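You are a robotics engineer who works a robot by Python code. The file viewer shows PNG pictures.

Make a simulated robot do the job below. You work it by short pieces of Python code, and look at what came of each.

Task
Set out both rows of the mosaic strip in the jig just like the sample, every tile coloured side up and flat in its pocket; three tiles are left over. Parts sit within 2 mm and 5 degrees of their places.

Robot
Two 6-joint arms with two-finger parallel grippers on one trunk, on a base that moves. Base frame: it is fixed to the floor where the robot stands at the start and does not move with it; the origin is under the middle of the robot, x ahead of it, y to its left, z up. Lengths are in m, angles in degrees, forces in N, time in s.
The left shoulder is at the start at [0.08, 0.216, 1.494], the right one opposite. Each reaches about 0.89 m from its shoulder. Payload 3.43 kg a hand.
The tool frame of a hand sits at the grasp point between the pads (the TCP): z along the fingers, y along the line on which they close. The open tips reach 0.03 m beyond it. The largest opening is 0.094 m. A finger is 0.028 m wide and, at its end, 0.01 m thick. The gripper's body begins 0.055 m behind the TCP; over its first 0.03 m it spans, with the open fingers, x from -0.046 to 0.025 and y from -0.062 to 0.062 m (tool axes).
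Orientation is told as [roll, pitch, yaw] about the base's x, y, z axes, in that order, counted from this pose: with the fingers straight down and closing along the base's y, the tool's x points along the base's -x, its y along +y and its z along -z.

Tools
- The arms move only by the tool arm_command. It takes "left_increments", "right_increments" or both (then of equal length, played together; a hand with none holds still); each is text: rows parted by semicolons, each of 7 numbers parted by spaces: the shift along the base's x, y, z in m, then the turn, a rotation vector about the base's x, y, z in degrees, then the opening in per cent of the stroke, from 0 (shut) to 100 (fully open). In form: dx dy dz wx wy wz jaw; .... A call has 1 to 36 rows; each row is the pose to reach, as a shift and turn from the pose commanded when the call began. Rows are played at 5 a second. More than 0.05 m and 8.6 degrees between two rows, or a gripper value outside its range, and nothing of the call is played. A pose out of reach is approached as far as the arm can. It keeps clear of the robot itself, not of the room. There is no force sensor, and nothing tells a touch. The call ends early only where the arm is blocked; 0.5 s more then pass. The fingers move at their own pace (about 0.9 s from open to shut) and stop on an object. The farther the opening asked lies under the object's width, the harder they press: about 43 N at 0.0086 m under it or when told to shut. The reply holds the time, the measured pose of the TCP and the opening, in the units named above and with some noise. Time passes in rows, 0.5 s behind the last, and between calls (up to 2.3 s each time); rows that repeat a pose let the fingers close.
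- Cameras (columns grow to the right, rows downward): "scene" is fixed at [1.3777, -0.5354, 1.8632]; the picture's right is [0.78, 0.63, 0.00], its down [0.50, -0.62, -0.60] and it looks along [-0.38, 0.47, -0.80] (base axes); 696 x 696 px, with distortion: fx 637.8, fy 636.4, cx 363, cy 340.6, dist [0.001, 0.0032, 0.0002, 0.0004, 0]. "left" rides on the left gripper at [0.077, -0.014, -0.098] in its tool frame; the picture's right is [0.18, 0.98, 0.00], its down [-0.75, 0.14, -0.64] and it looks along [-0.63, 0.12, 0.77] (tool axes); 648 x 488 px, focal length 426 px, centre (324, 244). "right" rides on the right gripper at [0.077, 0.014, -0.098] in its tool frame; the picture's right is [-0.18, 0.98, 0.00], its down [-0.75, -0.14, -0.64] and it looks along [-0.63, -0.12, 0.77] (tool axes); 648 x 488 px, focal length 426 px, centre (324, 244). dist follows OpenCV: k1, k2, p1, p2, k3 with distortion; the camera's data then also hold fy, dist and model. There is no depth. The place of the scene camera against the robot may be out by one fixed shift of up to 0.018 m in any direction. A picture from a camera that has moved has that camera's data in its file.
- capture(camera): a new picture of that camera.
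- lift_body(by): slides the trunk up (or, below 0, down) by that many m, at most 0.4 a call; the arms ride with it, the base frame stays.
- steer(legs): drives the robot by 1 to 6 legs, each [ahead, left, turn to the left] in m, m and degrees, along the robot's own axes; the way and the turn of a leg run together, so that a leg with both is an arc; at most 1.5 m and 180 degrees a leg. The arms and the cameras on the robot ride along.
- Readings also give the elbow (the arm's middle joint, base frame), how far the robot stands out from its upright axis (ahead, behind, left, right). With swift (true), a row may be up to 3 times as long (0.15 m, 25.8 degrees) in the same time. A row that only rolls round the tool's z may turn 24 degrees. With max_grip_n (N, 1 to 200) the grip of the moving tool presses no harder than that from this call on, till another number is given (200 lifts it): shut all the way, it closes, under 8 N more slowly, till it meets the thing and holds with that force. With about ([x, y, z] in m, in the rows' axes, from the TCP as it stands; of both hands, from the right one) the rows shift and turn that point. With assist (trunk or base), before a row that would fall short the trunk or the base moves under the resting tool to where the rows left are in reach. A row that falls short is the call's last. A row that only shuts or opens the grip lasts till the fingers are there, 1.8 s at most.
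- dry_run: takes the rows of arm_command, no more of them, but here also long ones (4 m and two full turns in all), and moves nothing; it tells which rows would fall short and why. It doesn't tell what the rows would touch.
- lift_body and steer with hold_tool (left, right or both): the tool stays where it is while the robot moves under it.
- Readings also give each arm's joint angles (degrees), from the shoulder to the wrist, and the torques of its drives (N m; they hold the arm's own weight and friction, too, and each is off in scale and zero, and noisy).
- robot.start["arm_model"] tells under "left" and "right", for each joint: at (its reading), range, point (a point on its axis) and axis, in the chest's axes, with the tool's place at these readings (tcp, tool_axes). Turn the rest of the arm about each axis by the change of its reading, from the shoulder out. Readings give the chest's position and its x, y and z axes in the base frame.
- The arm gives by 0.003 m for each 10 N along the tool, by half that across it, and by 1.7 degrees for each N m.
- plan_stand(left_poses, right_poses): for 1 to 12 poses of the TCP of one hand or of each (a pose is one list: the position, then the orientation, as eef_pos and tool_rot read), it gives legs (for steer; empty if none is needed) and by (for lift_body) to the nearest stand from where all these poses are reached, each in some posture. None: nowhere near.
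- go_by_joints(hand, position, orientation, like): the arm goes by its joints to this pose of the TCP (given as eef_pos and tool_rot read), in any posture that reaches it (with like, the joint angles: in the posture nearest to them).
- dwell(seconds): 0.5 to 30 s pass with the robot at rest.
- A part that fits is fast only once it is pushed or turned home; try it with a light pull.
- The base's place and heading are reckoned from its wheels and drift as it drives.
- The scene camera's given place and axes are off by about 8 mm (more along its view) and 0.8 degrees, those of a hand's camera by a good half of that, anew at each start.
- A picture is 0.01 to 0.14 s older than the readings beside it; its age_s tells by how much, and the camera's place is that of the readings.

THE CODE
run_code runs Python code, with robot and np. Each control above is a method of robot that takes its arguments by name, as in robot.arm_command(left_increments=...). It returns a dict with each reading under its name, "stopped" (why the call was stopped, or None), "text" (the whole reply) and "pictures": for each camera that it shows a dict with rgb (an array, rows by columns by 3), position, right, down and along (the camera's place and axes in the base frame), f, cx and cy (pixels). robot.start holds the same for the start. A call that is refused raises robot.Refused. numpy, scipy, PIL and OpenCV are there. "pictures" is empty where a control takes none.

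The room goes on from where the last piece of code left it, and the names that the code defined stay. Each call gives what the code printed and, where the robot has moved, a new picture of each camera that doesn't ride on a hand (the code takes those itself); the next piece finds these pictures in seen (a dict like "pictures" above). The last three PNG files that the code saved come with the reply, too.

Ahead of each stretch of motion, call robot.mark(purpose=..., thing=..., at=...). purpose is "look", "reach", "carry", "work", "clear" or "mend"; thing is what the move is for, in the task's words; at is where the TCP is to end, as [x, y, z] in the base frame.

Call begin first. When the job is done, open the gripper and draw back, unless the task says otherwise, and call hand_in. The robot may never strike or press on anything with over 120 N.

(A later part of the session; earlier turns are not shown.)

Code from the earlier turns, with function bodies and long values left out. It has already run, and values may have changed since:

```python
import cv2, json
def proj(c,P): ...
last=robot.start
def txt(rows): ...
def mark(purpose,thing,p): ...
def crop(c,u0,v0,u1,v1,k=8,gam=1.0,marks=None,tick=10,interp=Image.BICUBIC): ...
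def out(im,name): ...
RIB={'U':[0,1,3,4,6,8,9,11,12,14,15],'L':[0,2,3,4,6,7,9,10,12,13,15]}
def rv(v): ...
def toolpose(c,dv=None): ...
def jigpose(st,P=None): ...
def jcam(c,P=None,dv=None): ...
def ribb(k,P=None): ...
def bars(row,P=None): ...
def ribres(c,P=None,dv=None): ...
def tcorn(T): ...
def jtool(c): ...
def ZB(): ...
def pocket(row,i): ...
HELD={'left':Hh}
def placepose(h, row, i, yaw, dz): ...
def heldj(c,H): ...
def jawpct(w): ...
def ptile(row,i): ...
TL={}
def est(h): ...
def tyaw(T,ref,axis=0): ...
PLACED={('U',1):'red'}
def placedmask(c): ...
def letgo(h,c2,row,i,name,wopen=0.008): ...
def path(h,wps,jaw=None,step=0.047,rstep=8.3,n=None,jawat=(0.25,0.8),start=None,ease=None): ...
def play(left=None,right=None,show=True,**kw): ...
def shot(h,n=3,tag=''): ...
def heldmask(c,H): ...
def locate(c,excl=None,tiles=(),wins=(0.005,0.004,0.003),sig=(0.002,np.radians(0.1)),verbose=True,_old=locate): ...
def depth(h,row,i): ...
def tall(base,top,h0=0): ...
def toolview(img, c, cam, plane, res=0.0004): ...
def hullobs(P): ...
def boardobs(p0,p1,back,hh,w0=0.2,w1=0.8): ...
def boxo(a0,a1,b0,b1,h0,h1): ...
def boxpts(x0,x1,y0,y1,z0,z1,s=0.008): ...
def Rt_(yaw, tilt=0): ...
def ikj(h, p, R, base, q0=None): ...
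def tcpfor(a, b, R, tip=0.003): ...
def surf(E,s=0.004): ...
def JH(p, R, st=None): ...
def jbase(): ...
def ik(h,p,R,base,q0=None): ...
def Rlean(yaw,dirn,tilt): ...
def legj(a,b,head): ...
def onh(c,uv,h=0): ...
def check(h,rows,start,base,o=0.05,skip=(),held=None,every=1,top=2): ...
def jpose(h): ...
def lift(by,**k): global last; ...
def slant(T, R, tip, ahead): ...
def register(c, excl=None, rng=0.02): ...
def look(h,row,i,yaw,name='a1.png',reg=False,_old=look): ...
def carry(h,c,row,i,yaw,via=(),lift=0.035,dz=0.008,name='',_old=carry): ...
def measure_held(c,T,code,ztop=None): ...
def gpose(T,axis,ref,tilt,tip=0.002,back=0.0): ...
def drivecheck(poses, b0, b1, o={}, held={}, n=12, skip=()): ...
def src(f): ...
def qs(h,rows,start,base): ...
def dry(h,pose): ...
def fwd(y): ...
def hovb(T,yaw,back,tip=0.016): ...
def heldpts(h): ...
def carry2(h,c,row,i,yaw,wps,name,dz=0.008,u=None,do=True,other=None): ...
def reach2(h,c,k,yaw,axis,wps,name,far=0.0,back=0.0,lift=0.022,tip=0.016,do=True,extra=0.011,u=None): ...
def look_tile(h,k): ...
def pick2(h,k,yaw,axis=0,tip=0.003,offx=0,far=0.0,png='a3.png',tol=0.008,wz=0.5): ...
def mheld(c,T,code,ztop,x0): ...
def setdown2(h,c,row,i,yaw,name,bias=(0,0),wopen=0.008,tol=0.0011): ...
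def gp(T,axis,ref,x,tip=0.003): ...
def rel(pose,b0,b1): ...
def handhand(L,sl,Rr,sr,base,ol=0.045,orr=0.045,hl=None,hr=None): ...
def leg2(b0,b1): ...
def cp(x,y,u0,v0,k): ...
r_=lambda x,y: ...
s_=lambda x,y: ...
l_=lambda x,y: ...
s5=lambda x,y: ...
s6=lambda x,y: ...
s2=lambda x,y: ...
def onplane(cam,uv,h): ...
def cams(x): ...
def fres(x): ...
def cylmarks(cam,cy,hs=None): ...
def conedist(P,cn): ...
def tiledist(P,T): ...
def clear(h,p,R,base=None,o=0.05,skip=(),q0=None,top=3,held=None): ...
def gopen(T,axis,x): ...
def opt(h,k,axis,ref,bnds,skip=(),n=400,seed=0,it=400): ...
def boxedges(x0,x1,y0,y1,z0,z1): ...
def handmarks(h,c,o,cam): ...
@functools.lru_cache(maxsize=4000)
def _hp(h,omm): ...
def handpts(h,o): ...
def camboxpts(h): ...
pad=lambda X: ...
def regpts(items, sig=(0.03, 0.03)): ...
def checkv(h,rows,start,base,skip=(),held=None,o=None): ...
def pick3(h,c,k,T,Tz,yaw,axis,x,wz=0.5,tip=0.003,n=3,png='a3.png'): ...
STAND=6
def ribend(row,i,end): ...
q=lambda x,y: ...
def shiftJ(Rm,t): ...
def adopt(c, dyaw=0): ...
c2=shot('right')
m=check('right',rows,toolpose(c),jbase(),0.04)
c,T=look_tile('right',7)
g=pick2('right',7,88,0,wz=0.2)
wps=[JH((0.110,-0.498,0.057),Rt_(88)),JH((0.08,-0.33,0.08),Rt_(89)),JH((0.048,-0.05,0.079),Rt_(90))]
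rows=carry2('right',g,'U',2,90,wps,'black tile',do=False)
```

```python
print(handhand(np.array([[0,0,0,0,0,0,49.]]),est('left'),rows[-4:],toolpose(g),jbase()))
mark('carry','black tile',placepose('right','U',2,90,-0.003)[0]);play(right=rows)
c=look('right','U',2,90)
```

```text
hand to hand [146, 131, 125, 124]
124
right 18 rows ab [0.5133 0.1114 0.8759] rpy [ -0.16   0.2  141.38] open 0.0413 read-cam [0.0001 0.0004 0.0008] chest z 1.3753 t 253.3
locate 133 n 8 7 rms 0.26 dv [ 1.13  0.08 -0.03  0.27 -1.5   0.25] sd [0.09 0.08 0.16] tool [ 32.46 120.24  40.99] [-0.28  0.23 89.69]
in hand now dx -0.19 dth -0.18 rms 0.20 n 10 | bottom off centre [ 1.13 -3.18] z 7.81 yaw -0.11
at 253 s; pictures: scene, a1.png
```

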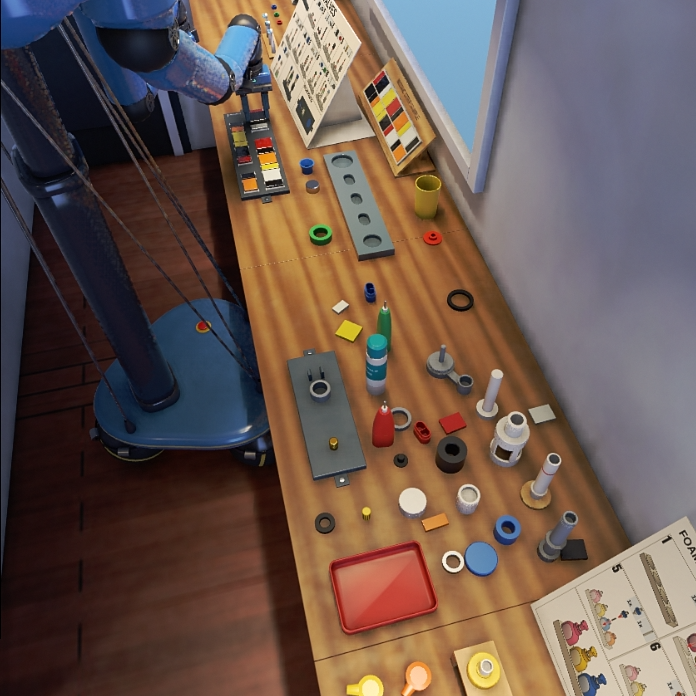

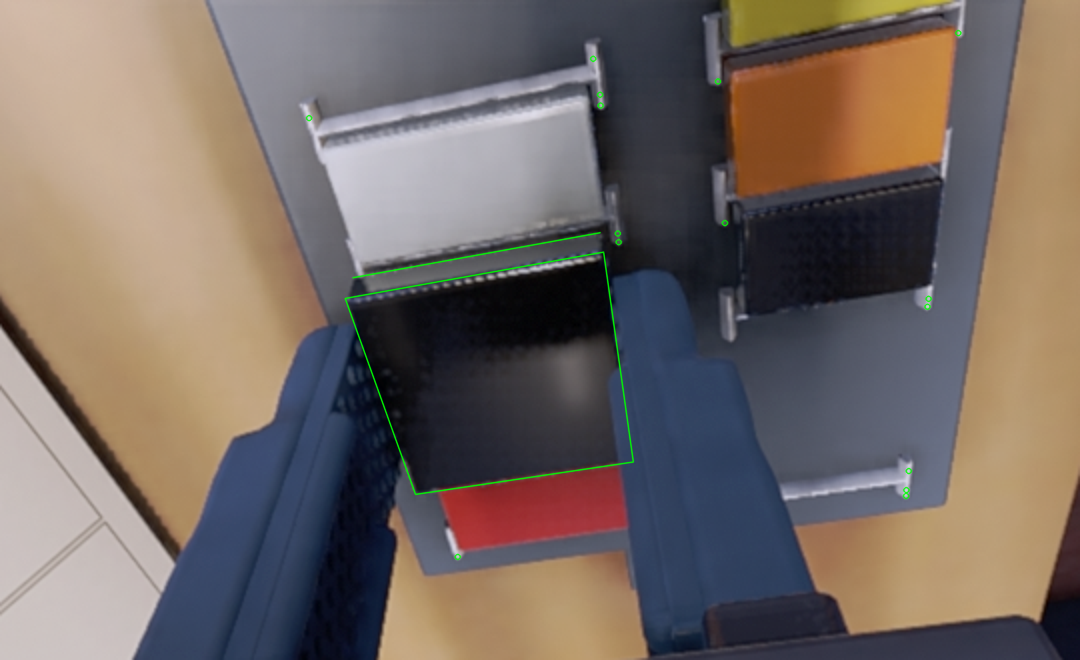

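```python
def lower(h,c,row,i,yaw,dz,n=3):
    rows=path(h,[placepose(h,row,i,yaw,dz)],start=toolpose(c),n=n)
    rows[:,:2]=rows[-1,:2];rows[:,3:6]=rows[-1,3:6];rows[:,2]=rows[-1,2]*np.array([0.2,0.75,1])
    print('inc',rows[-1]);return rows
c,ok=setdown2('right',c,'U',2,90,'black tile',bias=(0.1,0.9))
```

```text
inc [-0.003   0.0011 -0.0108 -0.0756  0.3582  0.113   0.    ]
Traceback (most recent call last):
  File "code161", line 5, in <module>
    c,ok=setdown2('right',c,'U',2,90,'black tile',bias=(0.1,0.9))
         ~~~~~~~~^^^^^^^^^^^^^^^^^^^^^^^^^^^^^^^^^^^^^^^^^^^^^^^^
  File "code97", line 3, in setdown2
    play(**{h:rows})
    ~~~~^^^^^^^^^^^^
  File "code42", line 25, in play
    r=_play2(left,right,show,**kw)
  File "code11", line 10, in play
    if 'every row is in reach' not in d['text'] or 'fall short' in d['text']: raise RuntimeError('dry run: '+d['text'])
                                                                              ^^^^^^^^^^^^^^^^^^^^^^^^^^^^^^^^^^^^^^^^^
RuntimeError: dry run: right hand would fall short: row 1, 2, 3 (row 1: the arm would meet the robot's body; short by 0.004 m and 0.0 degrees; the last pose is in reach with the trunk moved by -0.05 m; with assist the robot looks for a place from which the rows are in reach)
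at 253 s; pictures: scene
```

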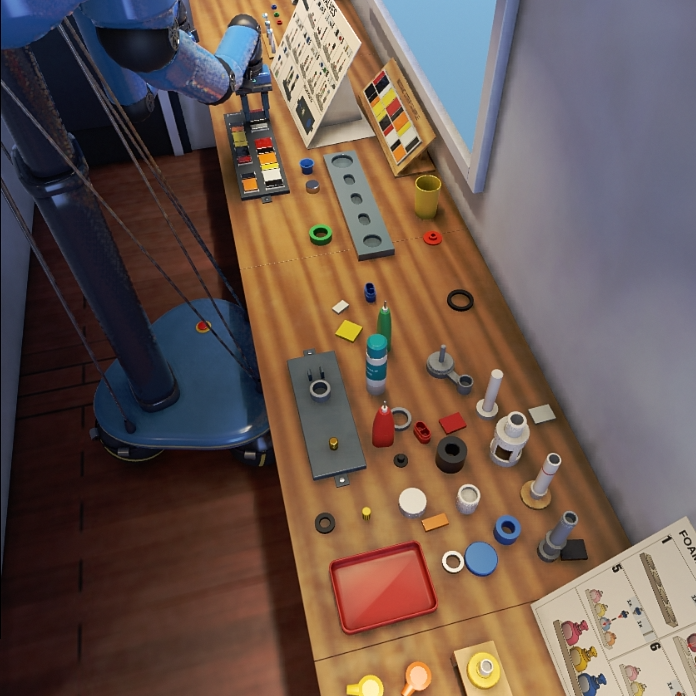

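```python
print(last['right_joint angles'],last['right_elbow'],jbase())
def lowrows(h,c,row,i,yaw,lean=(0,0),bias=(0,0)):
    H=HELD[h];o,Rj=jigpose(STAND);pt,Rt=placepose(h,row,i,yaw,depth(h,row,i));ctr=o+Rj@np.r_[pocket(row,i),depth(h,row,i)]
    W=Rj@rv(np.radians([-lean[1],lean[0],0]))@Rj.T;pt=ctr+W@(pt-ctr)+Rj@np.r_[np.array(bias)*1e-3,0.02*np.radians(np.abs(lean).sum())];Rt=W@Rt
    rows=path(h,[(pt,Rt)],start=toolpose(c),n=3);rows[:,:2]=rows[-1,:2];rows[:,3:6]=rows[-1,3:6];rows[:,2]=rows[-1,2]*np.array([0.2,0.75,1]);return rows
for lean in((0,0),(1,0),(1.5,0),(2,0),(3,0),(0,-1),(0,-2),(0,-3),(1,-1),(1.5,-1.5)):
    rows=lowrows('right',c,'U',2,90,lean,(0.1,0.9));print(lean,robot.dry_run(right_increments=txt(rows))['text'][:150])
```

```text
[-56.6, 43.1, 0.0, 43.6, -0.3, -86.9, -18.8] [0.3872, 0.2097, 1.1356] (np.float64(-0.29321117244923894), np.float64(-0.24750351333654236), np.float64(14.3280866094847), np.float64(0.5550177766971363))
(0, 0) right hand would fall short: row 1, 2, 3 (row 1: the arm would meet the robot's body; short by 0.004 m and 0.0 degrees; the last pose is in reach with
(1, 0) right hand would fall short: row 1, 2, 3 (row 1: the arm would meet the robot's body; short by 0.004 m and 1.0 degrees; the last pose is in reach with
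(1.5, 0) right hand would fall short: row 1, 2, 3 (row 1: the arm would meet the robot's body; short by 0.004 m and 2.0 degrees; the last pose is in reach with
(2, 0) right hand would fall short: row 1, 2, 3 (row 1: the arm would meet the robot's body; short by 0.004 m and 2.0 degrees; the last pose is in reach with
(3, 0) right hand would fall short: row 3 (row 3: the arm would meet the robot's body; short by 0.004 m and 0.0 degrees; the last pose is in reach with the t
(0, -1) right hand would fall short: row 3 (row 3: the arm would meet the robot's body; short by 0.005 m and 0.0 degrees; the last pose is in reach with the t
(0, -2) every row is in reach
(0, -3) every row is in reach
(1, -1) every row is in reach
(1.5, -1.5) every row is in reach
at 253 s; pictures: scene
```

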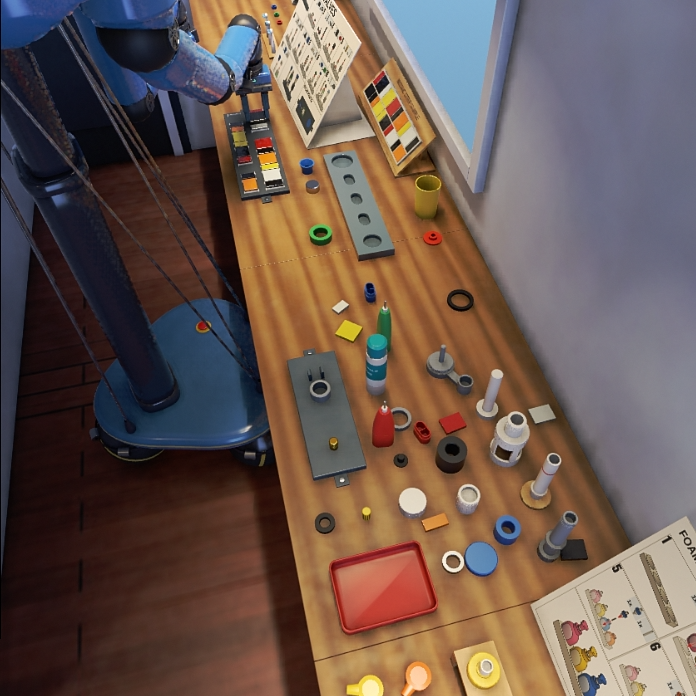

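```python
rows=lowrows('right',c,'U',2,90,(0.4,-2.1),(0.1,0.7));print(rows.round(4))
play(right=rows)
c=look('right','U',2,90);q_,y_=heldj(c,HELD['right']);e=q_[:2]-pocket('U',2)
if np.abs(e).max()<0.0011 and q_[2]<-0.0008: c=letgo('right',c,'U',2,'black tile')
else: print('NOT RELEASED')
```

```text
[[-0.0024  0.0011 -0.002   0.9137  2.2532  0.1152  0.    ]
 [-0.0024  0.0011 -0.0075  0.9137  2.2532  0.1152  0.    ]
 [-0.0024  0.0011 -0.01    0.9137  2.2532  0.1152  0.    ]]
right 3 rows ab [0.5126 0.1133 0.8659] rpy [  0.56  -2.26 141.27] open 0.0413 read-cam [0.0013 0.0005 0.0016] chest z 1.3749 t 254.2
locate 134 n 8 7 rms 0.13 dv [ 1.04  0.5  -0.2  -1.71  0.68  1.51] sd [0.07 0.06 0.13] tool [ 32.32 122.03  31.23] [ 0.6  -2.26 89.65]
in hand now dx 0.25 dth -0.87 rms 0.68 n 9 | bottom off centre [0.48 0.06] z -1.91 yaw -0.15
right 1 rows ab [0.5131 0.1134 0.8655] rpy [  0.59  -2.25 141.25] open 0.0493 read-cam [0.0012 0.0005 0.0015] chest z 1.3755 t 254.9
locate 135 n 7 8 rms 0.24 dv [ 1.14  0.46 -0.04 -0.78  0.78  0.2 ] sd [0.07 0.07 0.13] tool [ 32.89 122.03  30.92] [ 0.6  -2.28 89.56]
set: off [-0.03  0.38] 0.52 rms 0.09 7
at 255 s; pictures: scene, a1.png, a2.png
```

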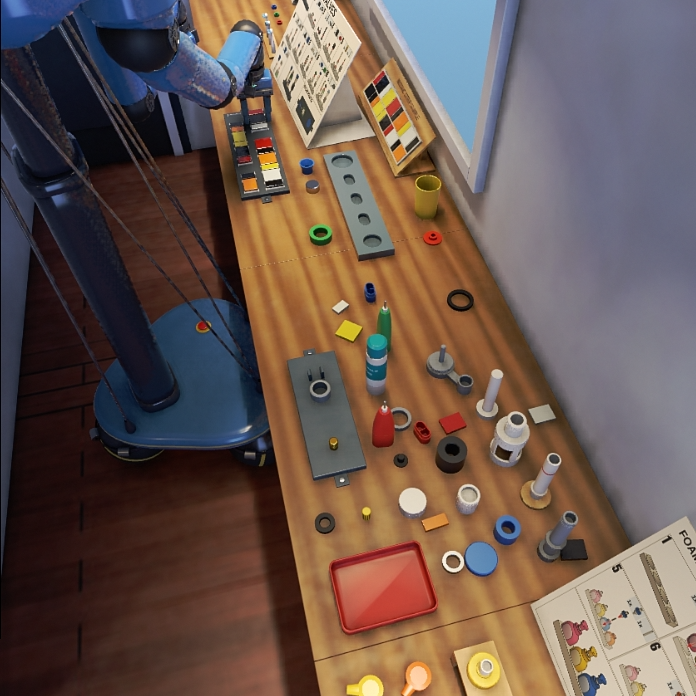

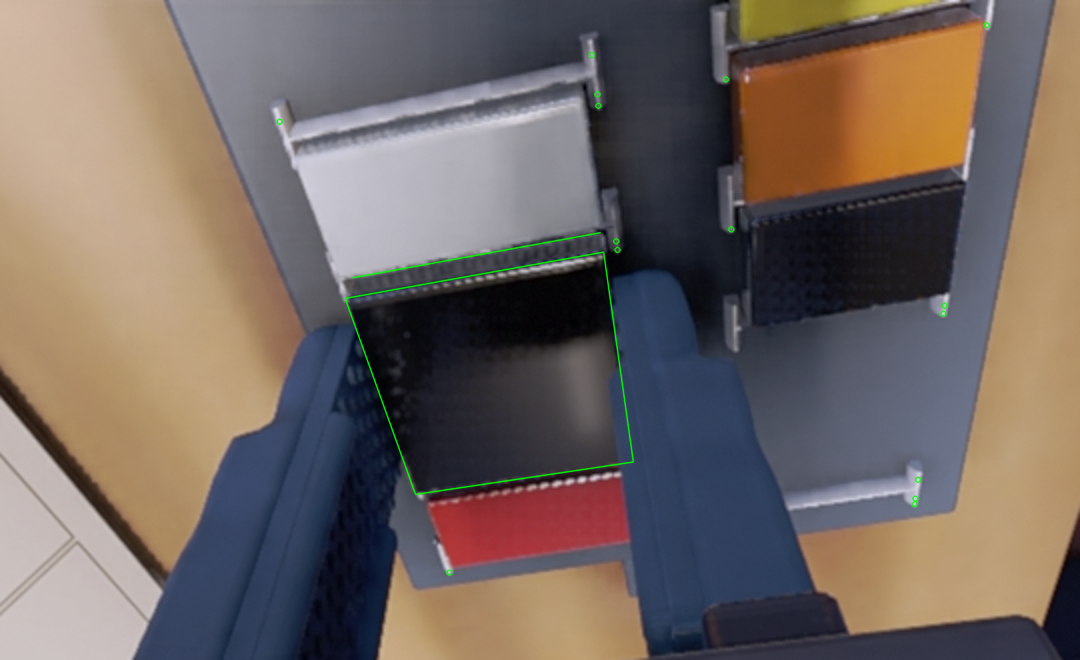

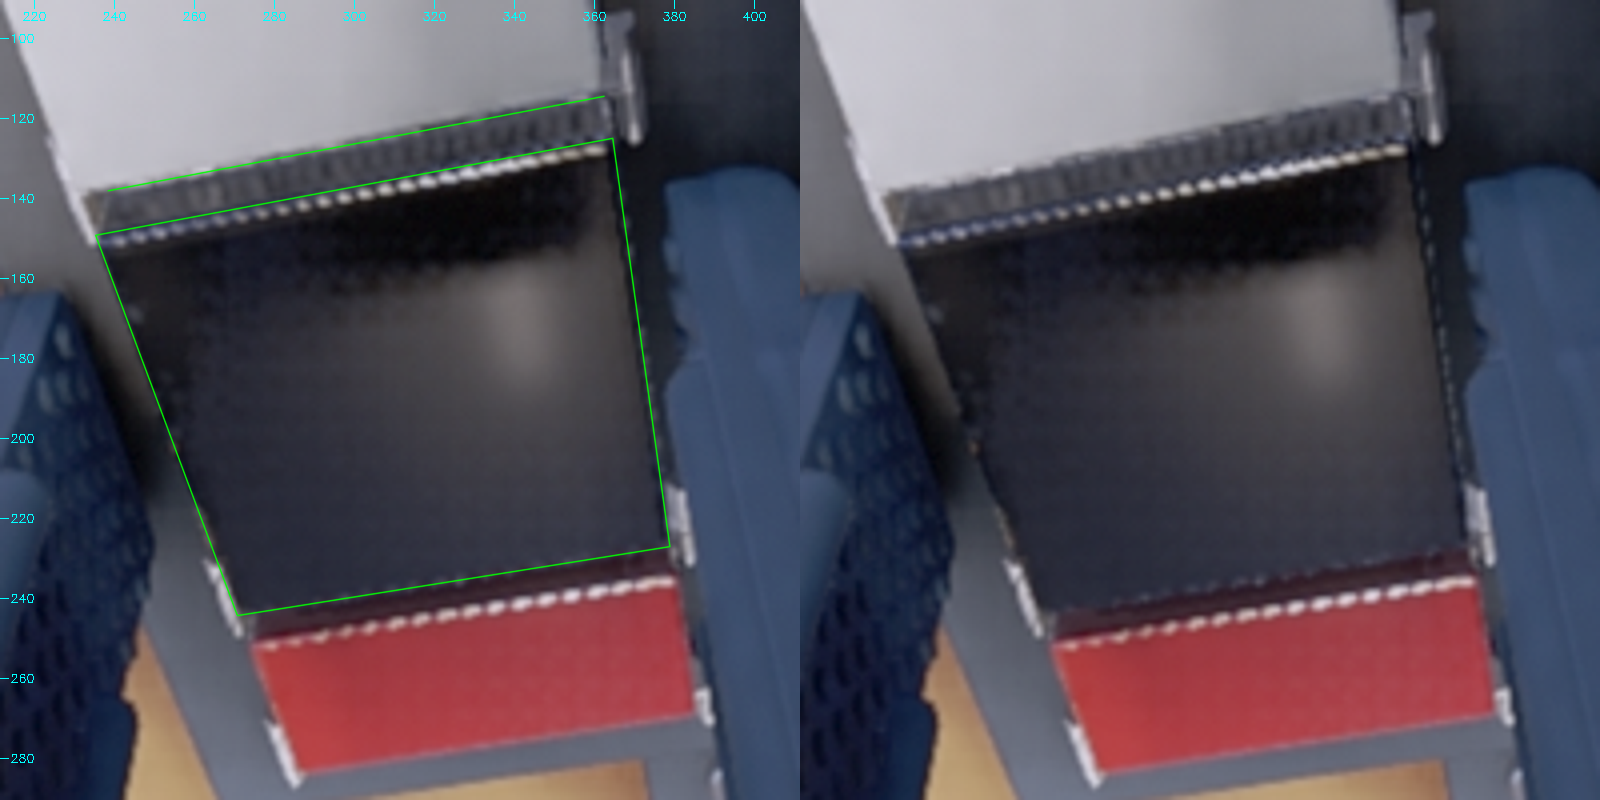

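```python
p,R=jtool(c);y=tyaw(TL[9],48,1);tg=hovb(TL[9],y,0.0)
wr=[JH((p[0],p[1],p[2]+0.022-ZB()),R),JH((0.036,0.04,0.077),Rt_(88,1)),JH((0.06,-0.30,0.08),Rt_(68)),JH((0.092,-0.605,0.066),Rt_(y+1.5)),tg]
rows=path('right',wr,jawpct(0.0535),start=toolpose(c))
m=check('right',rows,toolpose(c),jbase(),0.04);print(qs('right',rows,toolpose(c),jbase())[:,:3].T);assert m>=16
mark('reach','yellow tile',hovb(TL[9],y,0,0.003)[0]);play(right=rows)
c,T=look_tile('right',9)
```

```text
right worst (18, 'green', 'body') (71, 'bluecap', 'box') row 22 of 23 [ 0.104 -0.643  0.046] | max ik err 0.0 | end (18, 'green', 'body') [  52.   -2.    0.  110.   -0. -107.  -85.]
[[  33   33   35   37   39   42   44   47   50   53   56   59   63   65   67   70   73   78   84   92   99  103  104]
 [ 122  106   57   16  -22  -61 -100 -139 -178 -217 -255 -294 -333 -373 -413 -453 -492 -531 -568 -604 -629 -640 -643]
 [  66   73   77   77   78   79   79   79   80   80   80   80   80   79   78   77   75   73   70   66   55   48   46]]
right 23 rows ab [ 0.5662 -0.6489  0.8667] rpy [ 0.14 -0.2  99.5 ] open 0.0532 read-cam [ 0.001  -0.0009 -0.0003] chest z 1.3755 t 259.8
tile a 101.9 b -643.0 th 47.28 ztop rms 0.19 16 | z free: dz 0.0 0.19 | size [41.33 41.52] 0.14 | tool [ 102.8 -638.4   31. ] [ 0.1 -0.3 47.8]
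at 260 s; pictures: scene, a1.png
```

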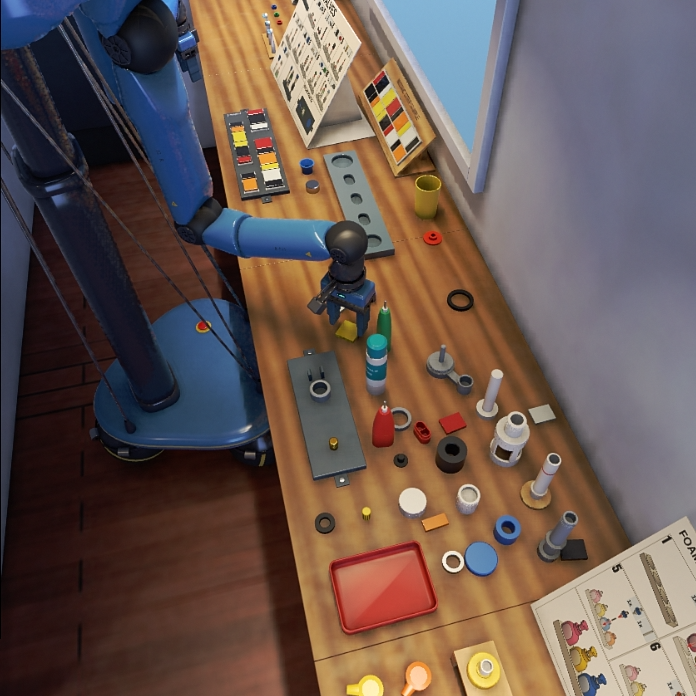

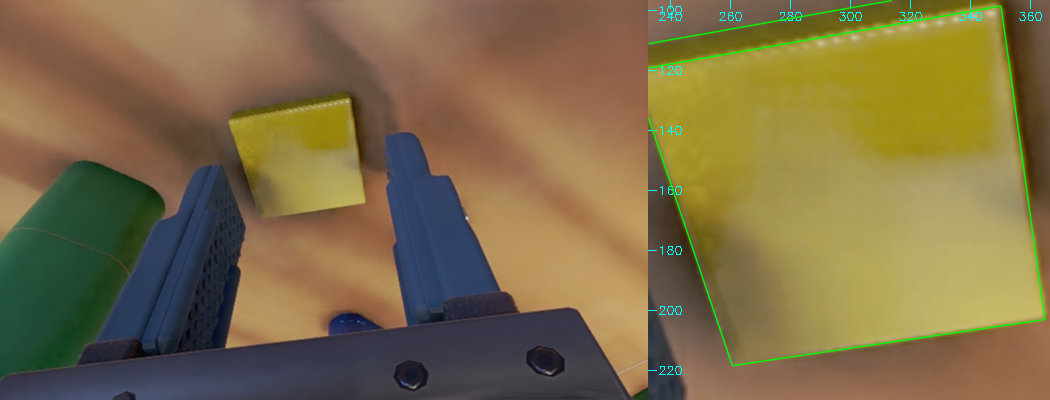

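```python
f=fwd(47.3);l=fwd(137.3);ys=[]
for uv in((165,205),(150,183),(120,168),(85,160)):
    d=onh(c,np.array(uv,float))[:2]-T[:2];print(uv,round(d@f*1e3,1),round(d@l*1e3,1));ys.append(-(d@l))
assert min(ys)-0.048>0.008
TL[9]=T.copy()
g=pick2('right',9,47,1,wz=0.5)
wps=[JH((0.097,-0.632,0.057),Rt_(48)),JH((0.074,-0.46,0.08),Rt_(60)),JH((0.047,-0.12,0.079),Rt_(83))]
rows=carry2('right',g,'U',4,90,wps,'yellow tile',do=False);print(len(rows));print(qs('right',rows,toolpose(g),jbase())[:,:3].T)
```

```text
(165, 205) 12.8 -59.9
(150, 183) 1.9 -61.4
(120, 168) -6.4 -69.8
(85, 160) -11.9 -81.1
tile a 101.9 b -643.0 th 47.26 ztop rms 0.18 16 | z free: dz 0.01 0.18 | size [41.33 41.53] 0.13 | tool [ 102.8 -638.4   31. ] [ 0.1 -0.3 47.8]
right inc [ 0.003  -0.0036 -0.0125 -0.2381 -0.1582 -0.5348 56.9149]
right 4 rows ab [ 0.564  -0.6552  0.8531] rpy [-0.05  0.36 98.94] open 0.0416 read-cam [ 0.0007 -0.0001  0.0011] chest z 1.3755 t 262.1
tool z 18.47 18.1
[(np.float64(-3.07), 2, 0.01), (np.float64(-0.86), 2, 0.4), (np.float64(0.48), 10, 0.05), (np.float64(0.48), 10, 0.05), (np.float64(3.41), 6, 0.31)]
held a 0.5 b 0.0 th -0.09 ztop -25.59 size 41.44 x 41.44 x 7.36 rms 0.05 10 | free width 41.44 0.05 x 0.48 th -0.09 | tip over bottom 2.95
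right worst (27, 'green', 'body') (62, 'bluecap', 'held') row 0 of 19 [ 0.098 -0.636  0.053] | max ik err 0.0 | end (77, 'board1', 'fingers') [-54.  29.   0.  68.   0. -97. -21.]
19
[[  98   92   86   81   75   71   67   63   60   57   54   51   47   44   40   36   33   32   31]
 [-636 -611 -569 -521 -474 -430 -386 -343 -299 -255 -211 -167 -124  -79  -35    8   39   53   56]
 [  53   65   73   78   80   80   80   80   80   80   80   79   79   78   76   73   66   58   56]]
at 262 s; pictures: scene, a3.png
```

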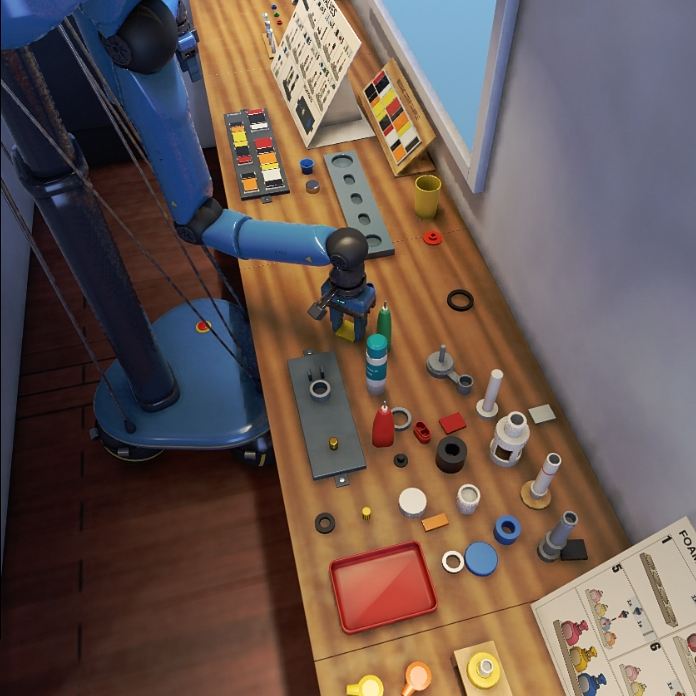

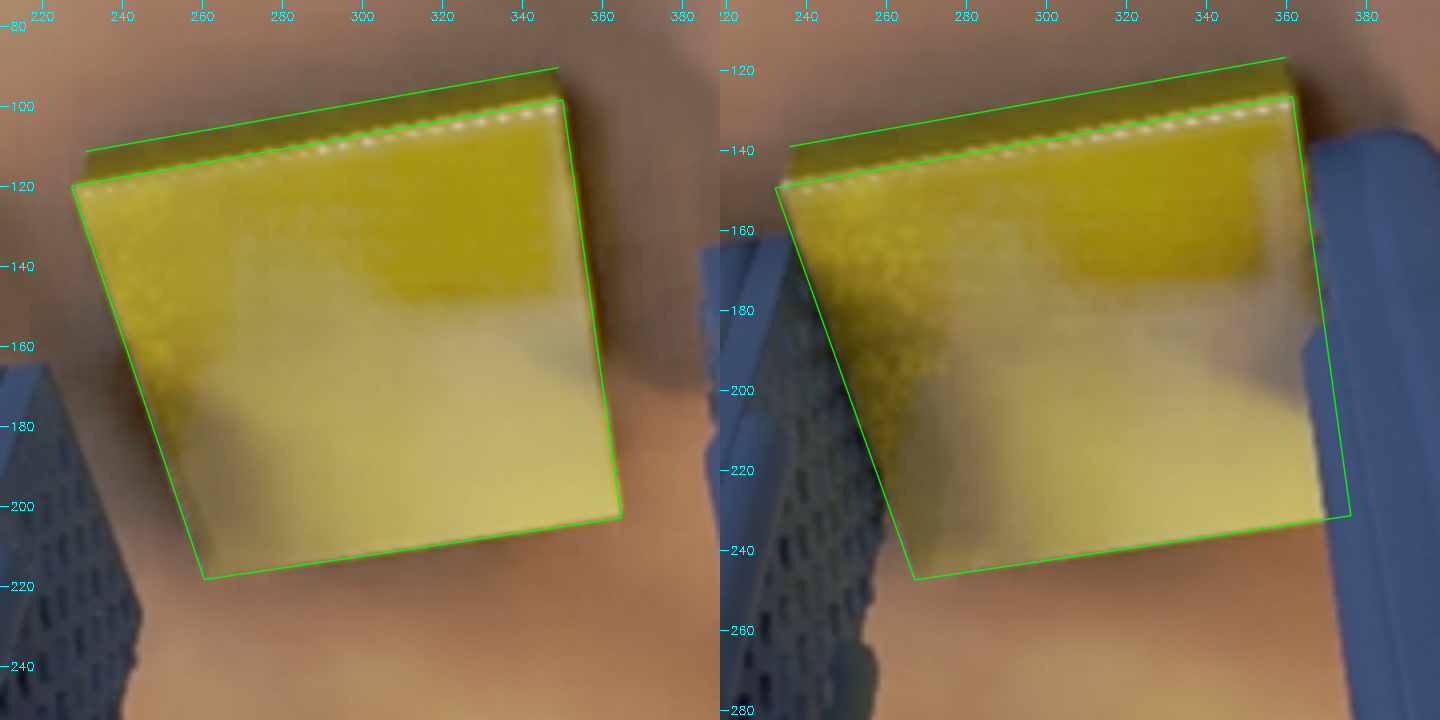

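```python
mark('carry','yellow tile',placepose('right','U',4,90,-0.003)[0]);play(right=rows)
c=look('right','U',4,90)
```

```text
right 19 rows ab [0.51   0.0459 0.8736] rpy [ -0.01  -0.16 141.37] open 0.0416 read-cam [-0.0001 -0.0006  0.001 ] chest z 1.3755 t 266.1
locate 139 n 6 9 rms 0.19 dv [ 1.7   0.69 -0.05 -0.38 -0.47  0.69] sd [0.11 0.09 0.21] tool [31.09 54.36 38.75] [-0.06 -0.15 89.71]
in hand now dx -0.02 dth -0.21 rms 0.16 n 10 | bottom off centre [-0.37 -1.23] z 5.8 yaw -0.21
at 266 s; pictures: scene, a1.png
```

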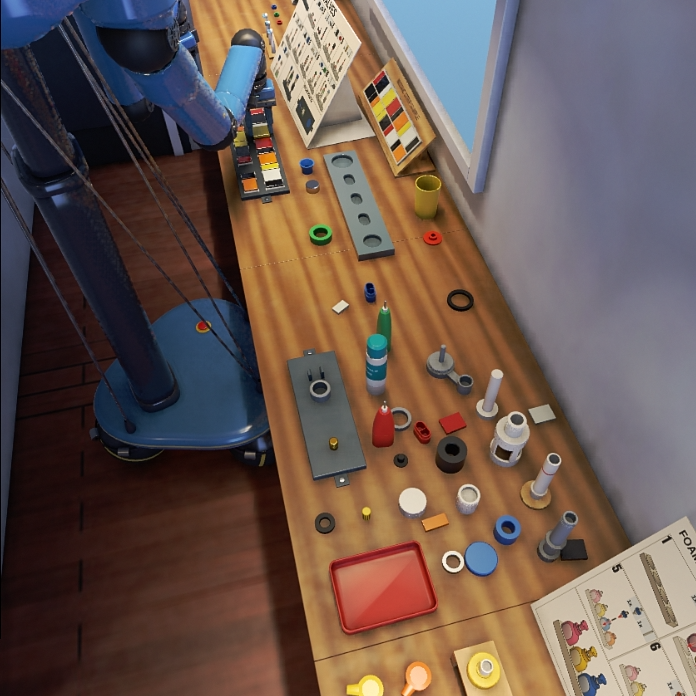

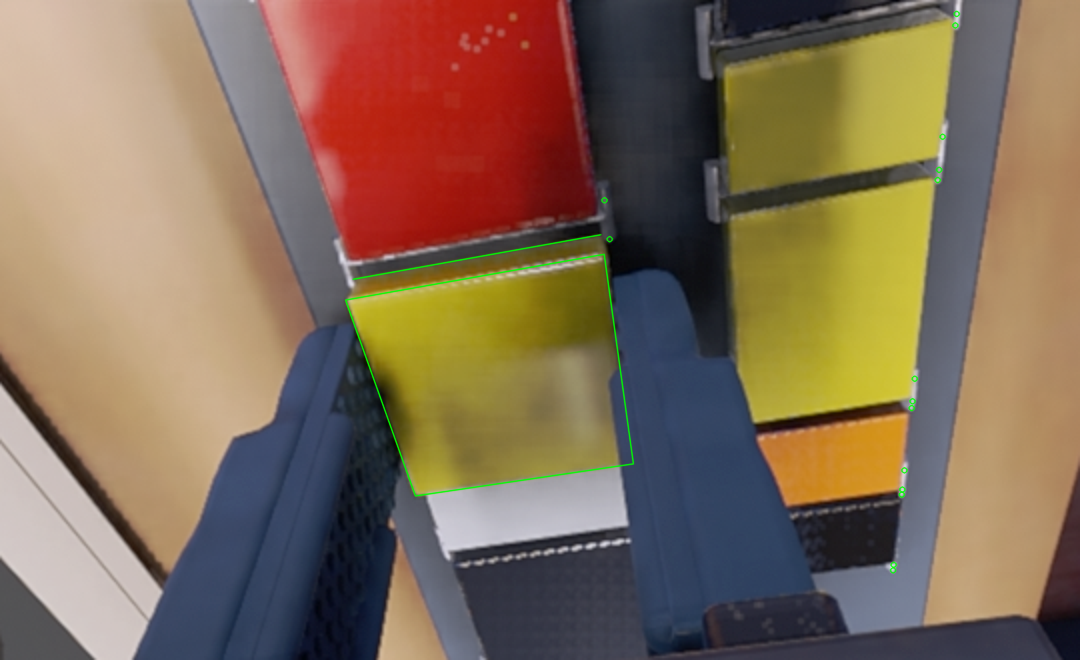

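```python
c,ok=setdown2('right',c,'U',4,90,'yellow tile',bias=(0.1,0.5));cU4=c
```

```text
inc [-0.0008  0.0011 -0.0088 -0.1394 -0.0787  0.2064  0.    ]
right 3 rows ab [0.512  0.0476 0.8667] rpy [ -0.03  -0.22 141.84] open 0.0416 read-cam [ 0.0016 -0.0007  0.0008] chest z 1.3763 t 266.9
locate 140 n 3 5 rms 0.29 dv [ 0.46  0.5   2.5  -0.19 -0.12  0.08] sd [0.19 0.1  0.46] tool [32.63 56.3  34.3 ] [-0.08 -0.23 90.14]
in hand now dx 0.00 dth 0.40 rms 0.61 n 10 | bottom off centre [1.17 0.76] z 1.34 yaw 0.22
NOT RELEASED
at 267 s; pictures: scene, a1.png
```

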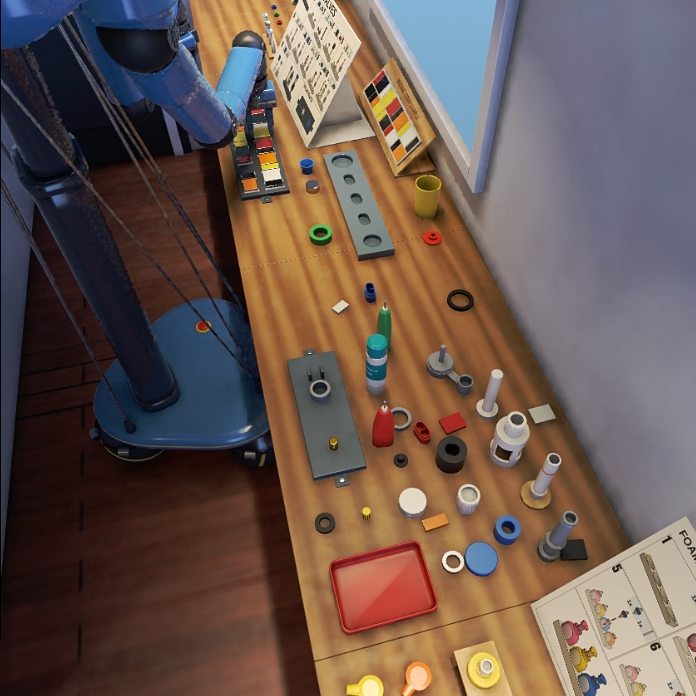

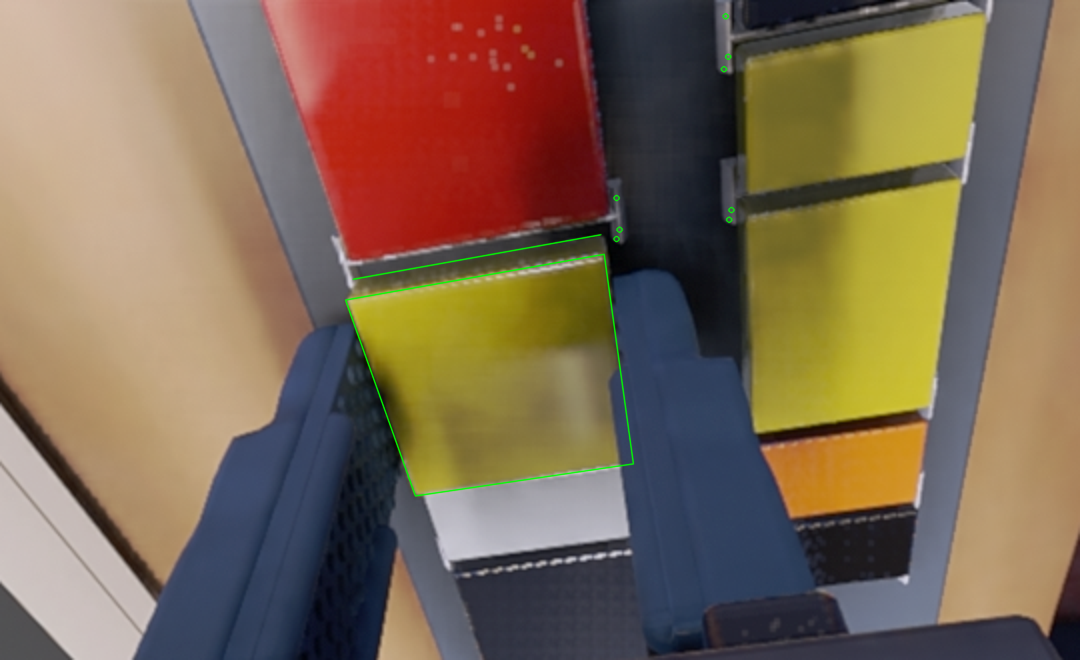

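```python
H=HELD['right'];ex=heldmask(c,H)|placedmask(c)
locate(c,ex,sig=(0.006,np.radians(0.1)));locate(c,ex,sig=(0.006,np.radians(0.1)));q_,y_=heldj(c,H);print((q_-np.r_[pocket('U',4),0])*1e3,y_)
cam=jcam(c);mk=[proj(cam,tcorn(ptile(*k))[0][[0,1,2,3,0]]) for k in PLACED if abs(pocket(*k)[1]-0.07)<0.1]
for row in'UL':
    for k in RIB[row]:
        if abs(ribb(k)-0.06)<0.09:
            for a_ in bars(row): mk.append(proj(cam,np.array([[a_,ribb(k)-.005,0],[a_,ribb(k)+.005,0]])))
out(crop(c,170,0,570,310,4,0.7,marks=mk,tick=20),'a1.png');print(last['right_joint torques'])
```

```text
locate 140 n 5 4 rms 0.28 dv [ 0.28  0.65  1.69 -2.26  0.62 -1.32] sd [0.11 0.08 0.24] tool [32.63 56.53 33.5 ] [ 0.04 -0.19 90.06]
locate 140 n 5 4 rms 0.28 dv [ 0.28  0.65  1.69 -2.26  0.63 -1.33] sd [0.11 0.08 0.24] tool [32.63 56.53 33.49] [ 0.04 -0.19 90.06]
[1.1088 0.9641 0.542 ] 90.14331030394236
[1.65, 18.99, -0.99, 7.16, -0.2, 0.26, -0.14]
at 267 s; pictures: a1.png
```

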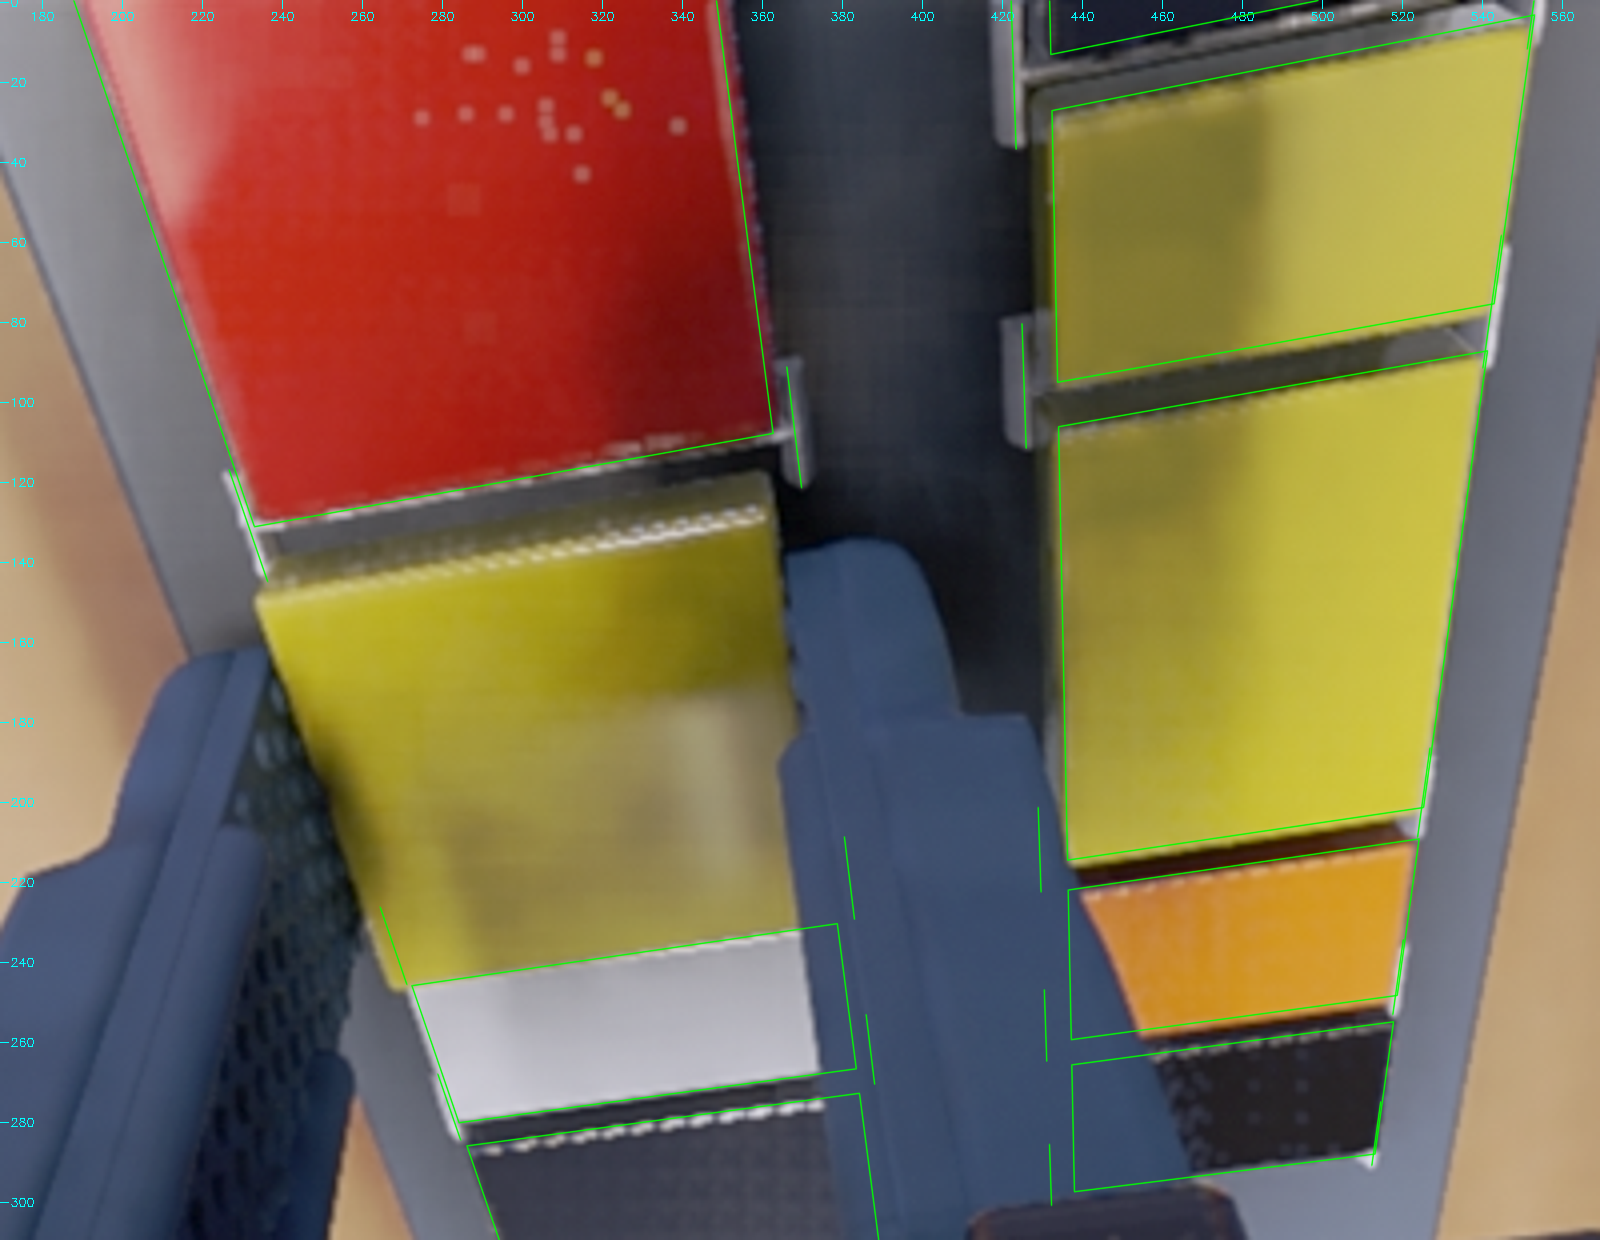

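```python
Rj=jigpose(STAND)[1];d=Rj@np.array([-0.0011,-0.0010,0])
mark('mend','yellow tile',placepose('right','U',4,90,-0.003)[0])
rows=np.array([[*(d*0.5+[0,0,0.0055]),0,0,0,0],[*(d+[0,0,0.0055]),0,0,0,0],[*(d+[0,0,0.002]),0,0,0,0],[*d,0,0,0,0]])
play(right=rows)
c=look('right','U',4,90);q_,y_=heldj(c,HELD['right']);e=q_[:2]-pocket('U',4)
if np.abs(e).max()<0.0011 and q_[2]<-0.0012: c=letgo('right',c,'U',4,'yellow tile');cU4=c
else: print('NOT RELEASED')
```

```text
right 4 rows ab [0.5114 0.0467 0.8674] rpy [ -0.12  -0.21 141.92] open 0.0416 read-cam [ 0.001  -0.0001  0.0008] chest z 1.3763 t 268.0
locate 141 n 4 6 rms 0.61 dv [ 1.25 -0.08  2.47  0.15 -0.37 -2.2 ] sd [0.2  0.09 0.31] tool [32.13 54.82 34.98] [-0.2  -0.22 90.09]
in hand now dx -0.03 dth 0.01 rms 0.00 n 1 | bottom off centre [ 0.75 -0.73] z 2.03 yaw 0.17
NOT RELEASED
at 268 s; pictures: scene, a1.png
```

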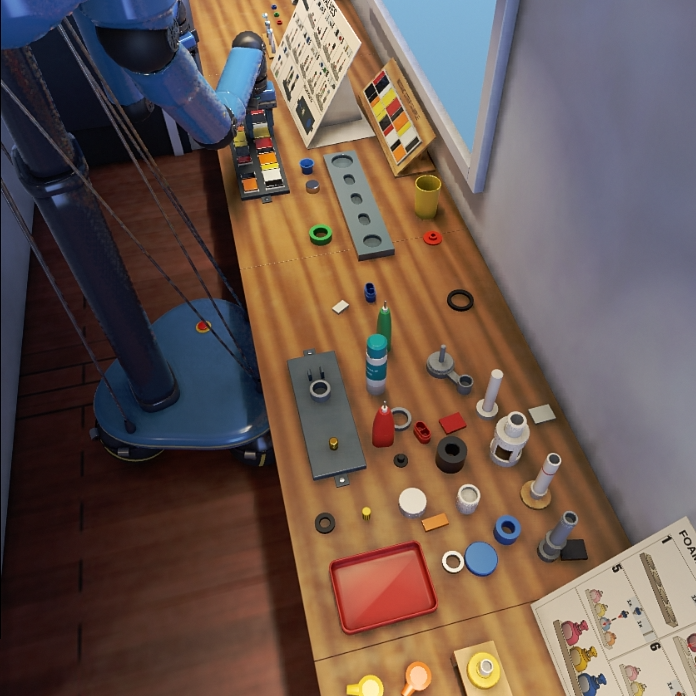

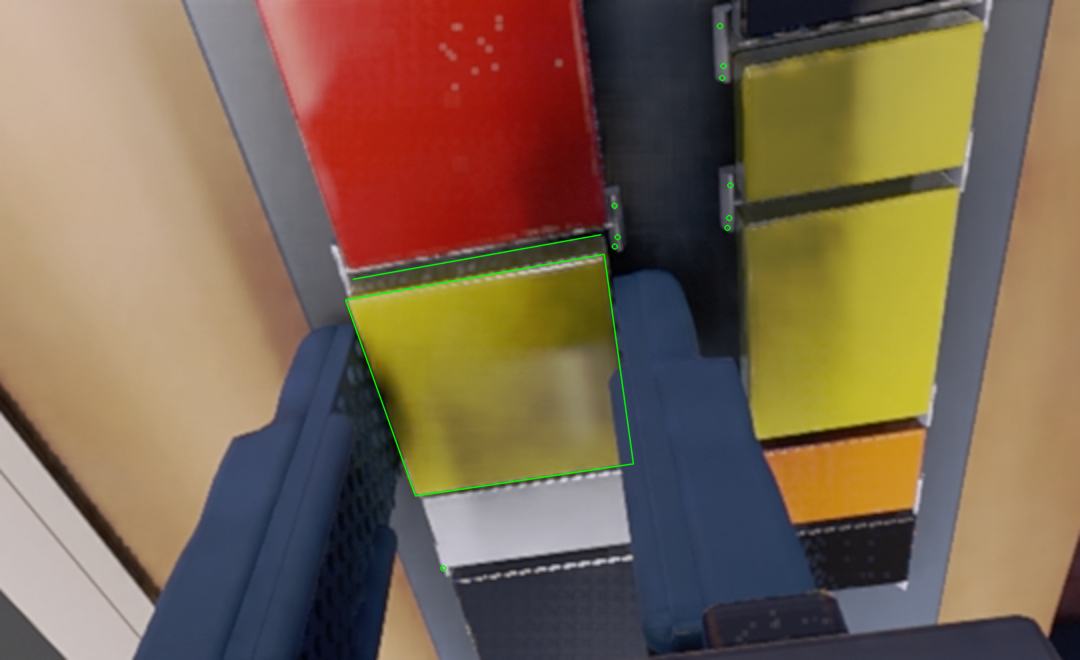

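```python
def placedmask2(c,er=2):
    return cv2.erode(placedmask(c).astype(np.uint8),np.ones((2*er+1,2*er+1),np.uint8))>0
c=shot('right')
for er in(0,2,3,4):
    ex=heldmask(c,H)|(placedmask2(c,er) if er else placedmask(c));locate(c,ex,wins=(0.003,0.003),sig=(0.004,np.radians(0.1)));print(np.round(ribres(c),1))
q_,y_=heldj(c,H);print((q_-np.r_[pocket('U',4),0])*1e3,y_)
cam=jcam(c);mk=[o[4] for o in c['rib']]
for row in'UL':
    for k in RIB[row]:
        if abs(ribb(k)-0.06)<0.09:
            for a_ in bars(row): mk.append(proj(cam,np.array([[a_,ribb(k)-.0046,0],[a_,ribb(k)+.0046,0]])))
out(crop(c,170,0,570,310,4,0.7,marks=mk,tick=20),'a1.png');print(last['right_joint torques'])
```

```text
locate 142 n 3 3 rms 0.22 dv [ 0.64  0.39  0.06 -0.31  0.08 -0.51] sd [0.2  0.11 0.48] tool [32.13 55.58 32.56] [-0.16 -0.23 90.18]
[-0.4  0.1  0.3  0.1 -0.1 -0.1]
locate 142 n 8 9 rms 0.17 dv [ 0.67  0.44 -0.1  -3.37  0.55 -0.16] sd [0.06 0.07 0.1 ] tool [32.18 55.59 32.4 ] [-0.01 -0.14 90.2 ]
[ 0.1  0.1  0.1 -0.5  0.1  0.1 -0.1  0.2  0.1 -0.4 -0.   0.   0.  -0.1  0.1 -0.   0.1]
locate 142 n 9 11 rms 0.2 dv [ 0.64  0.46 -0.13 -3.52  0.6  -0.2 ] sd [0.06 0.07 0.1 ] tool [32.18 55.62 32.38] [ 0.   -0.14 90.2 ]
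[ 0.1  0.   0.1 -0.5  0.1  0.1 -0.1  0.1  0.2  0.   0.1 -0.4 -0.   0.1  0.  -0.   0.1  0.  -0.5  0.1]
locate 142 n 11 13 rms 0.19 dv [ 0.64  0.46 -0.12 -3.53  0.4  -0.31] sd [0.06 0.07 0.09] tool [32.18 55.63 32.39] [-0.   -0.13 90.2 ]
[ 0.1  0.   0.1 -0.5  0.1  0.1 -0.1  0.2  0.2  0.   0.1 -0.4 -0.1  0.   0.1  0.1 -0.2 -0.  -0.   0.1  0.1  0.1 -0.5  0.2]
[ 0.6805  0.024  -0.5681] 90.28119396885438
[0.97, 18.59, -0.9, 7.45, -0.23, 0.14, -0.11]
at 268 s; pictures: a1.png
```

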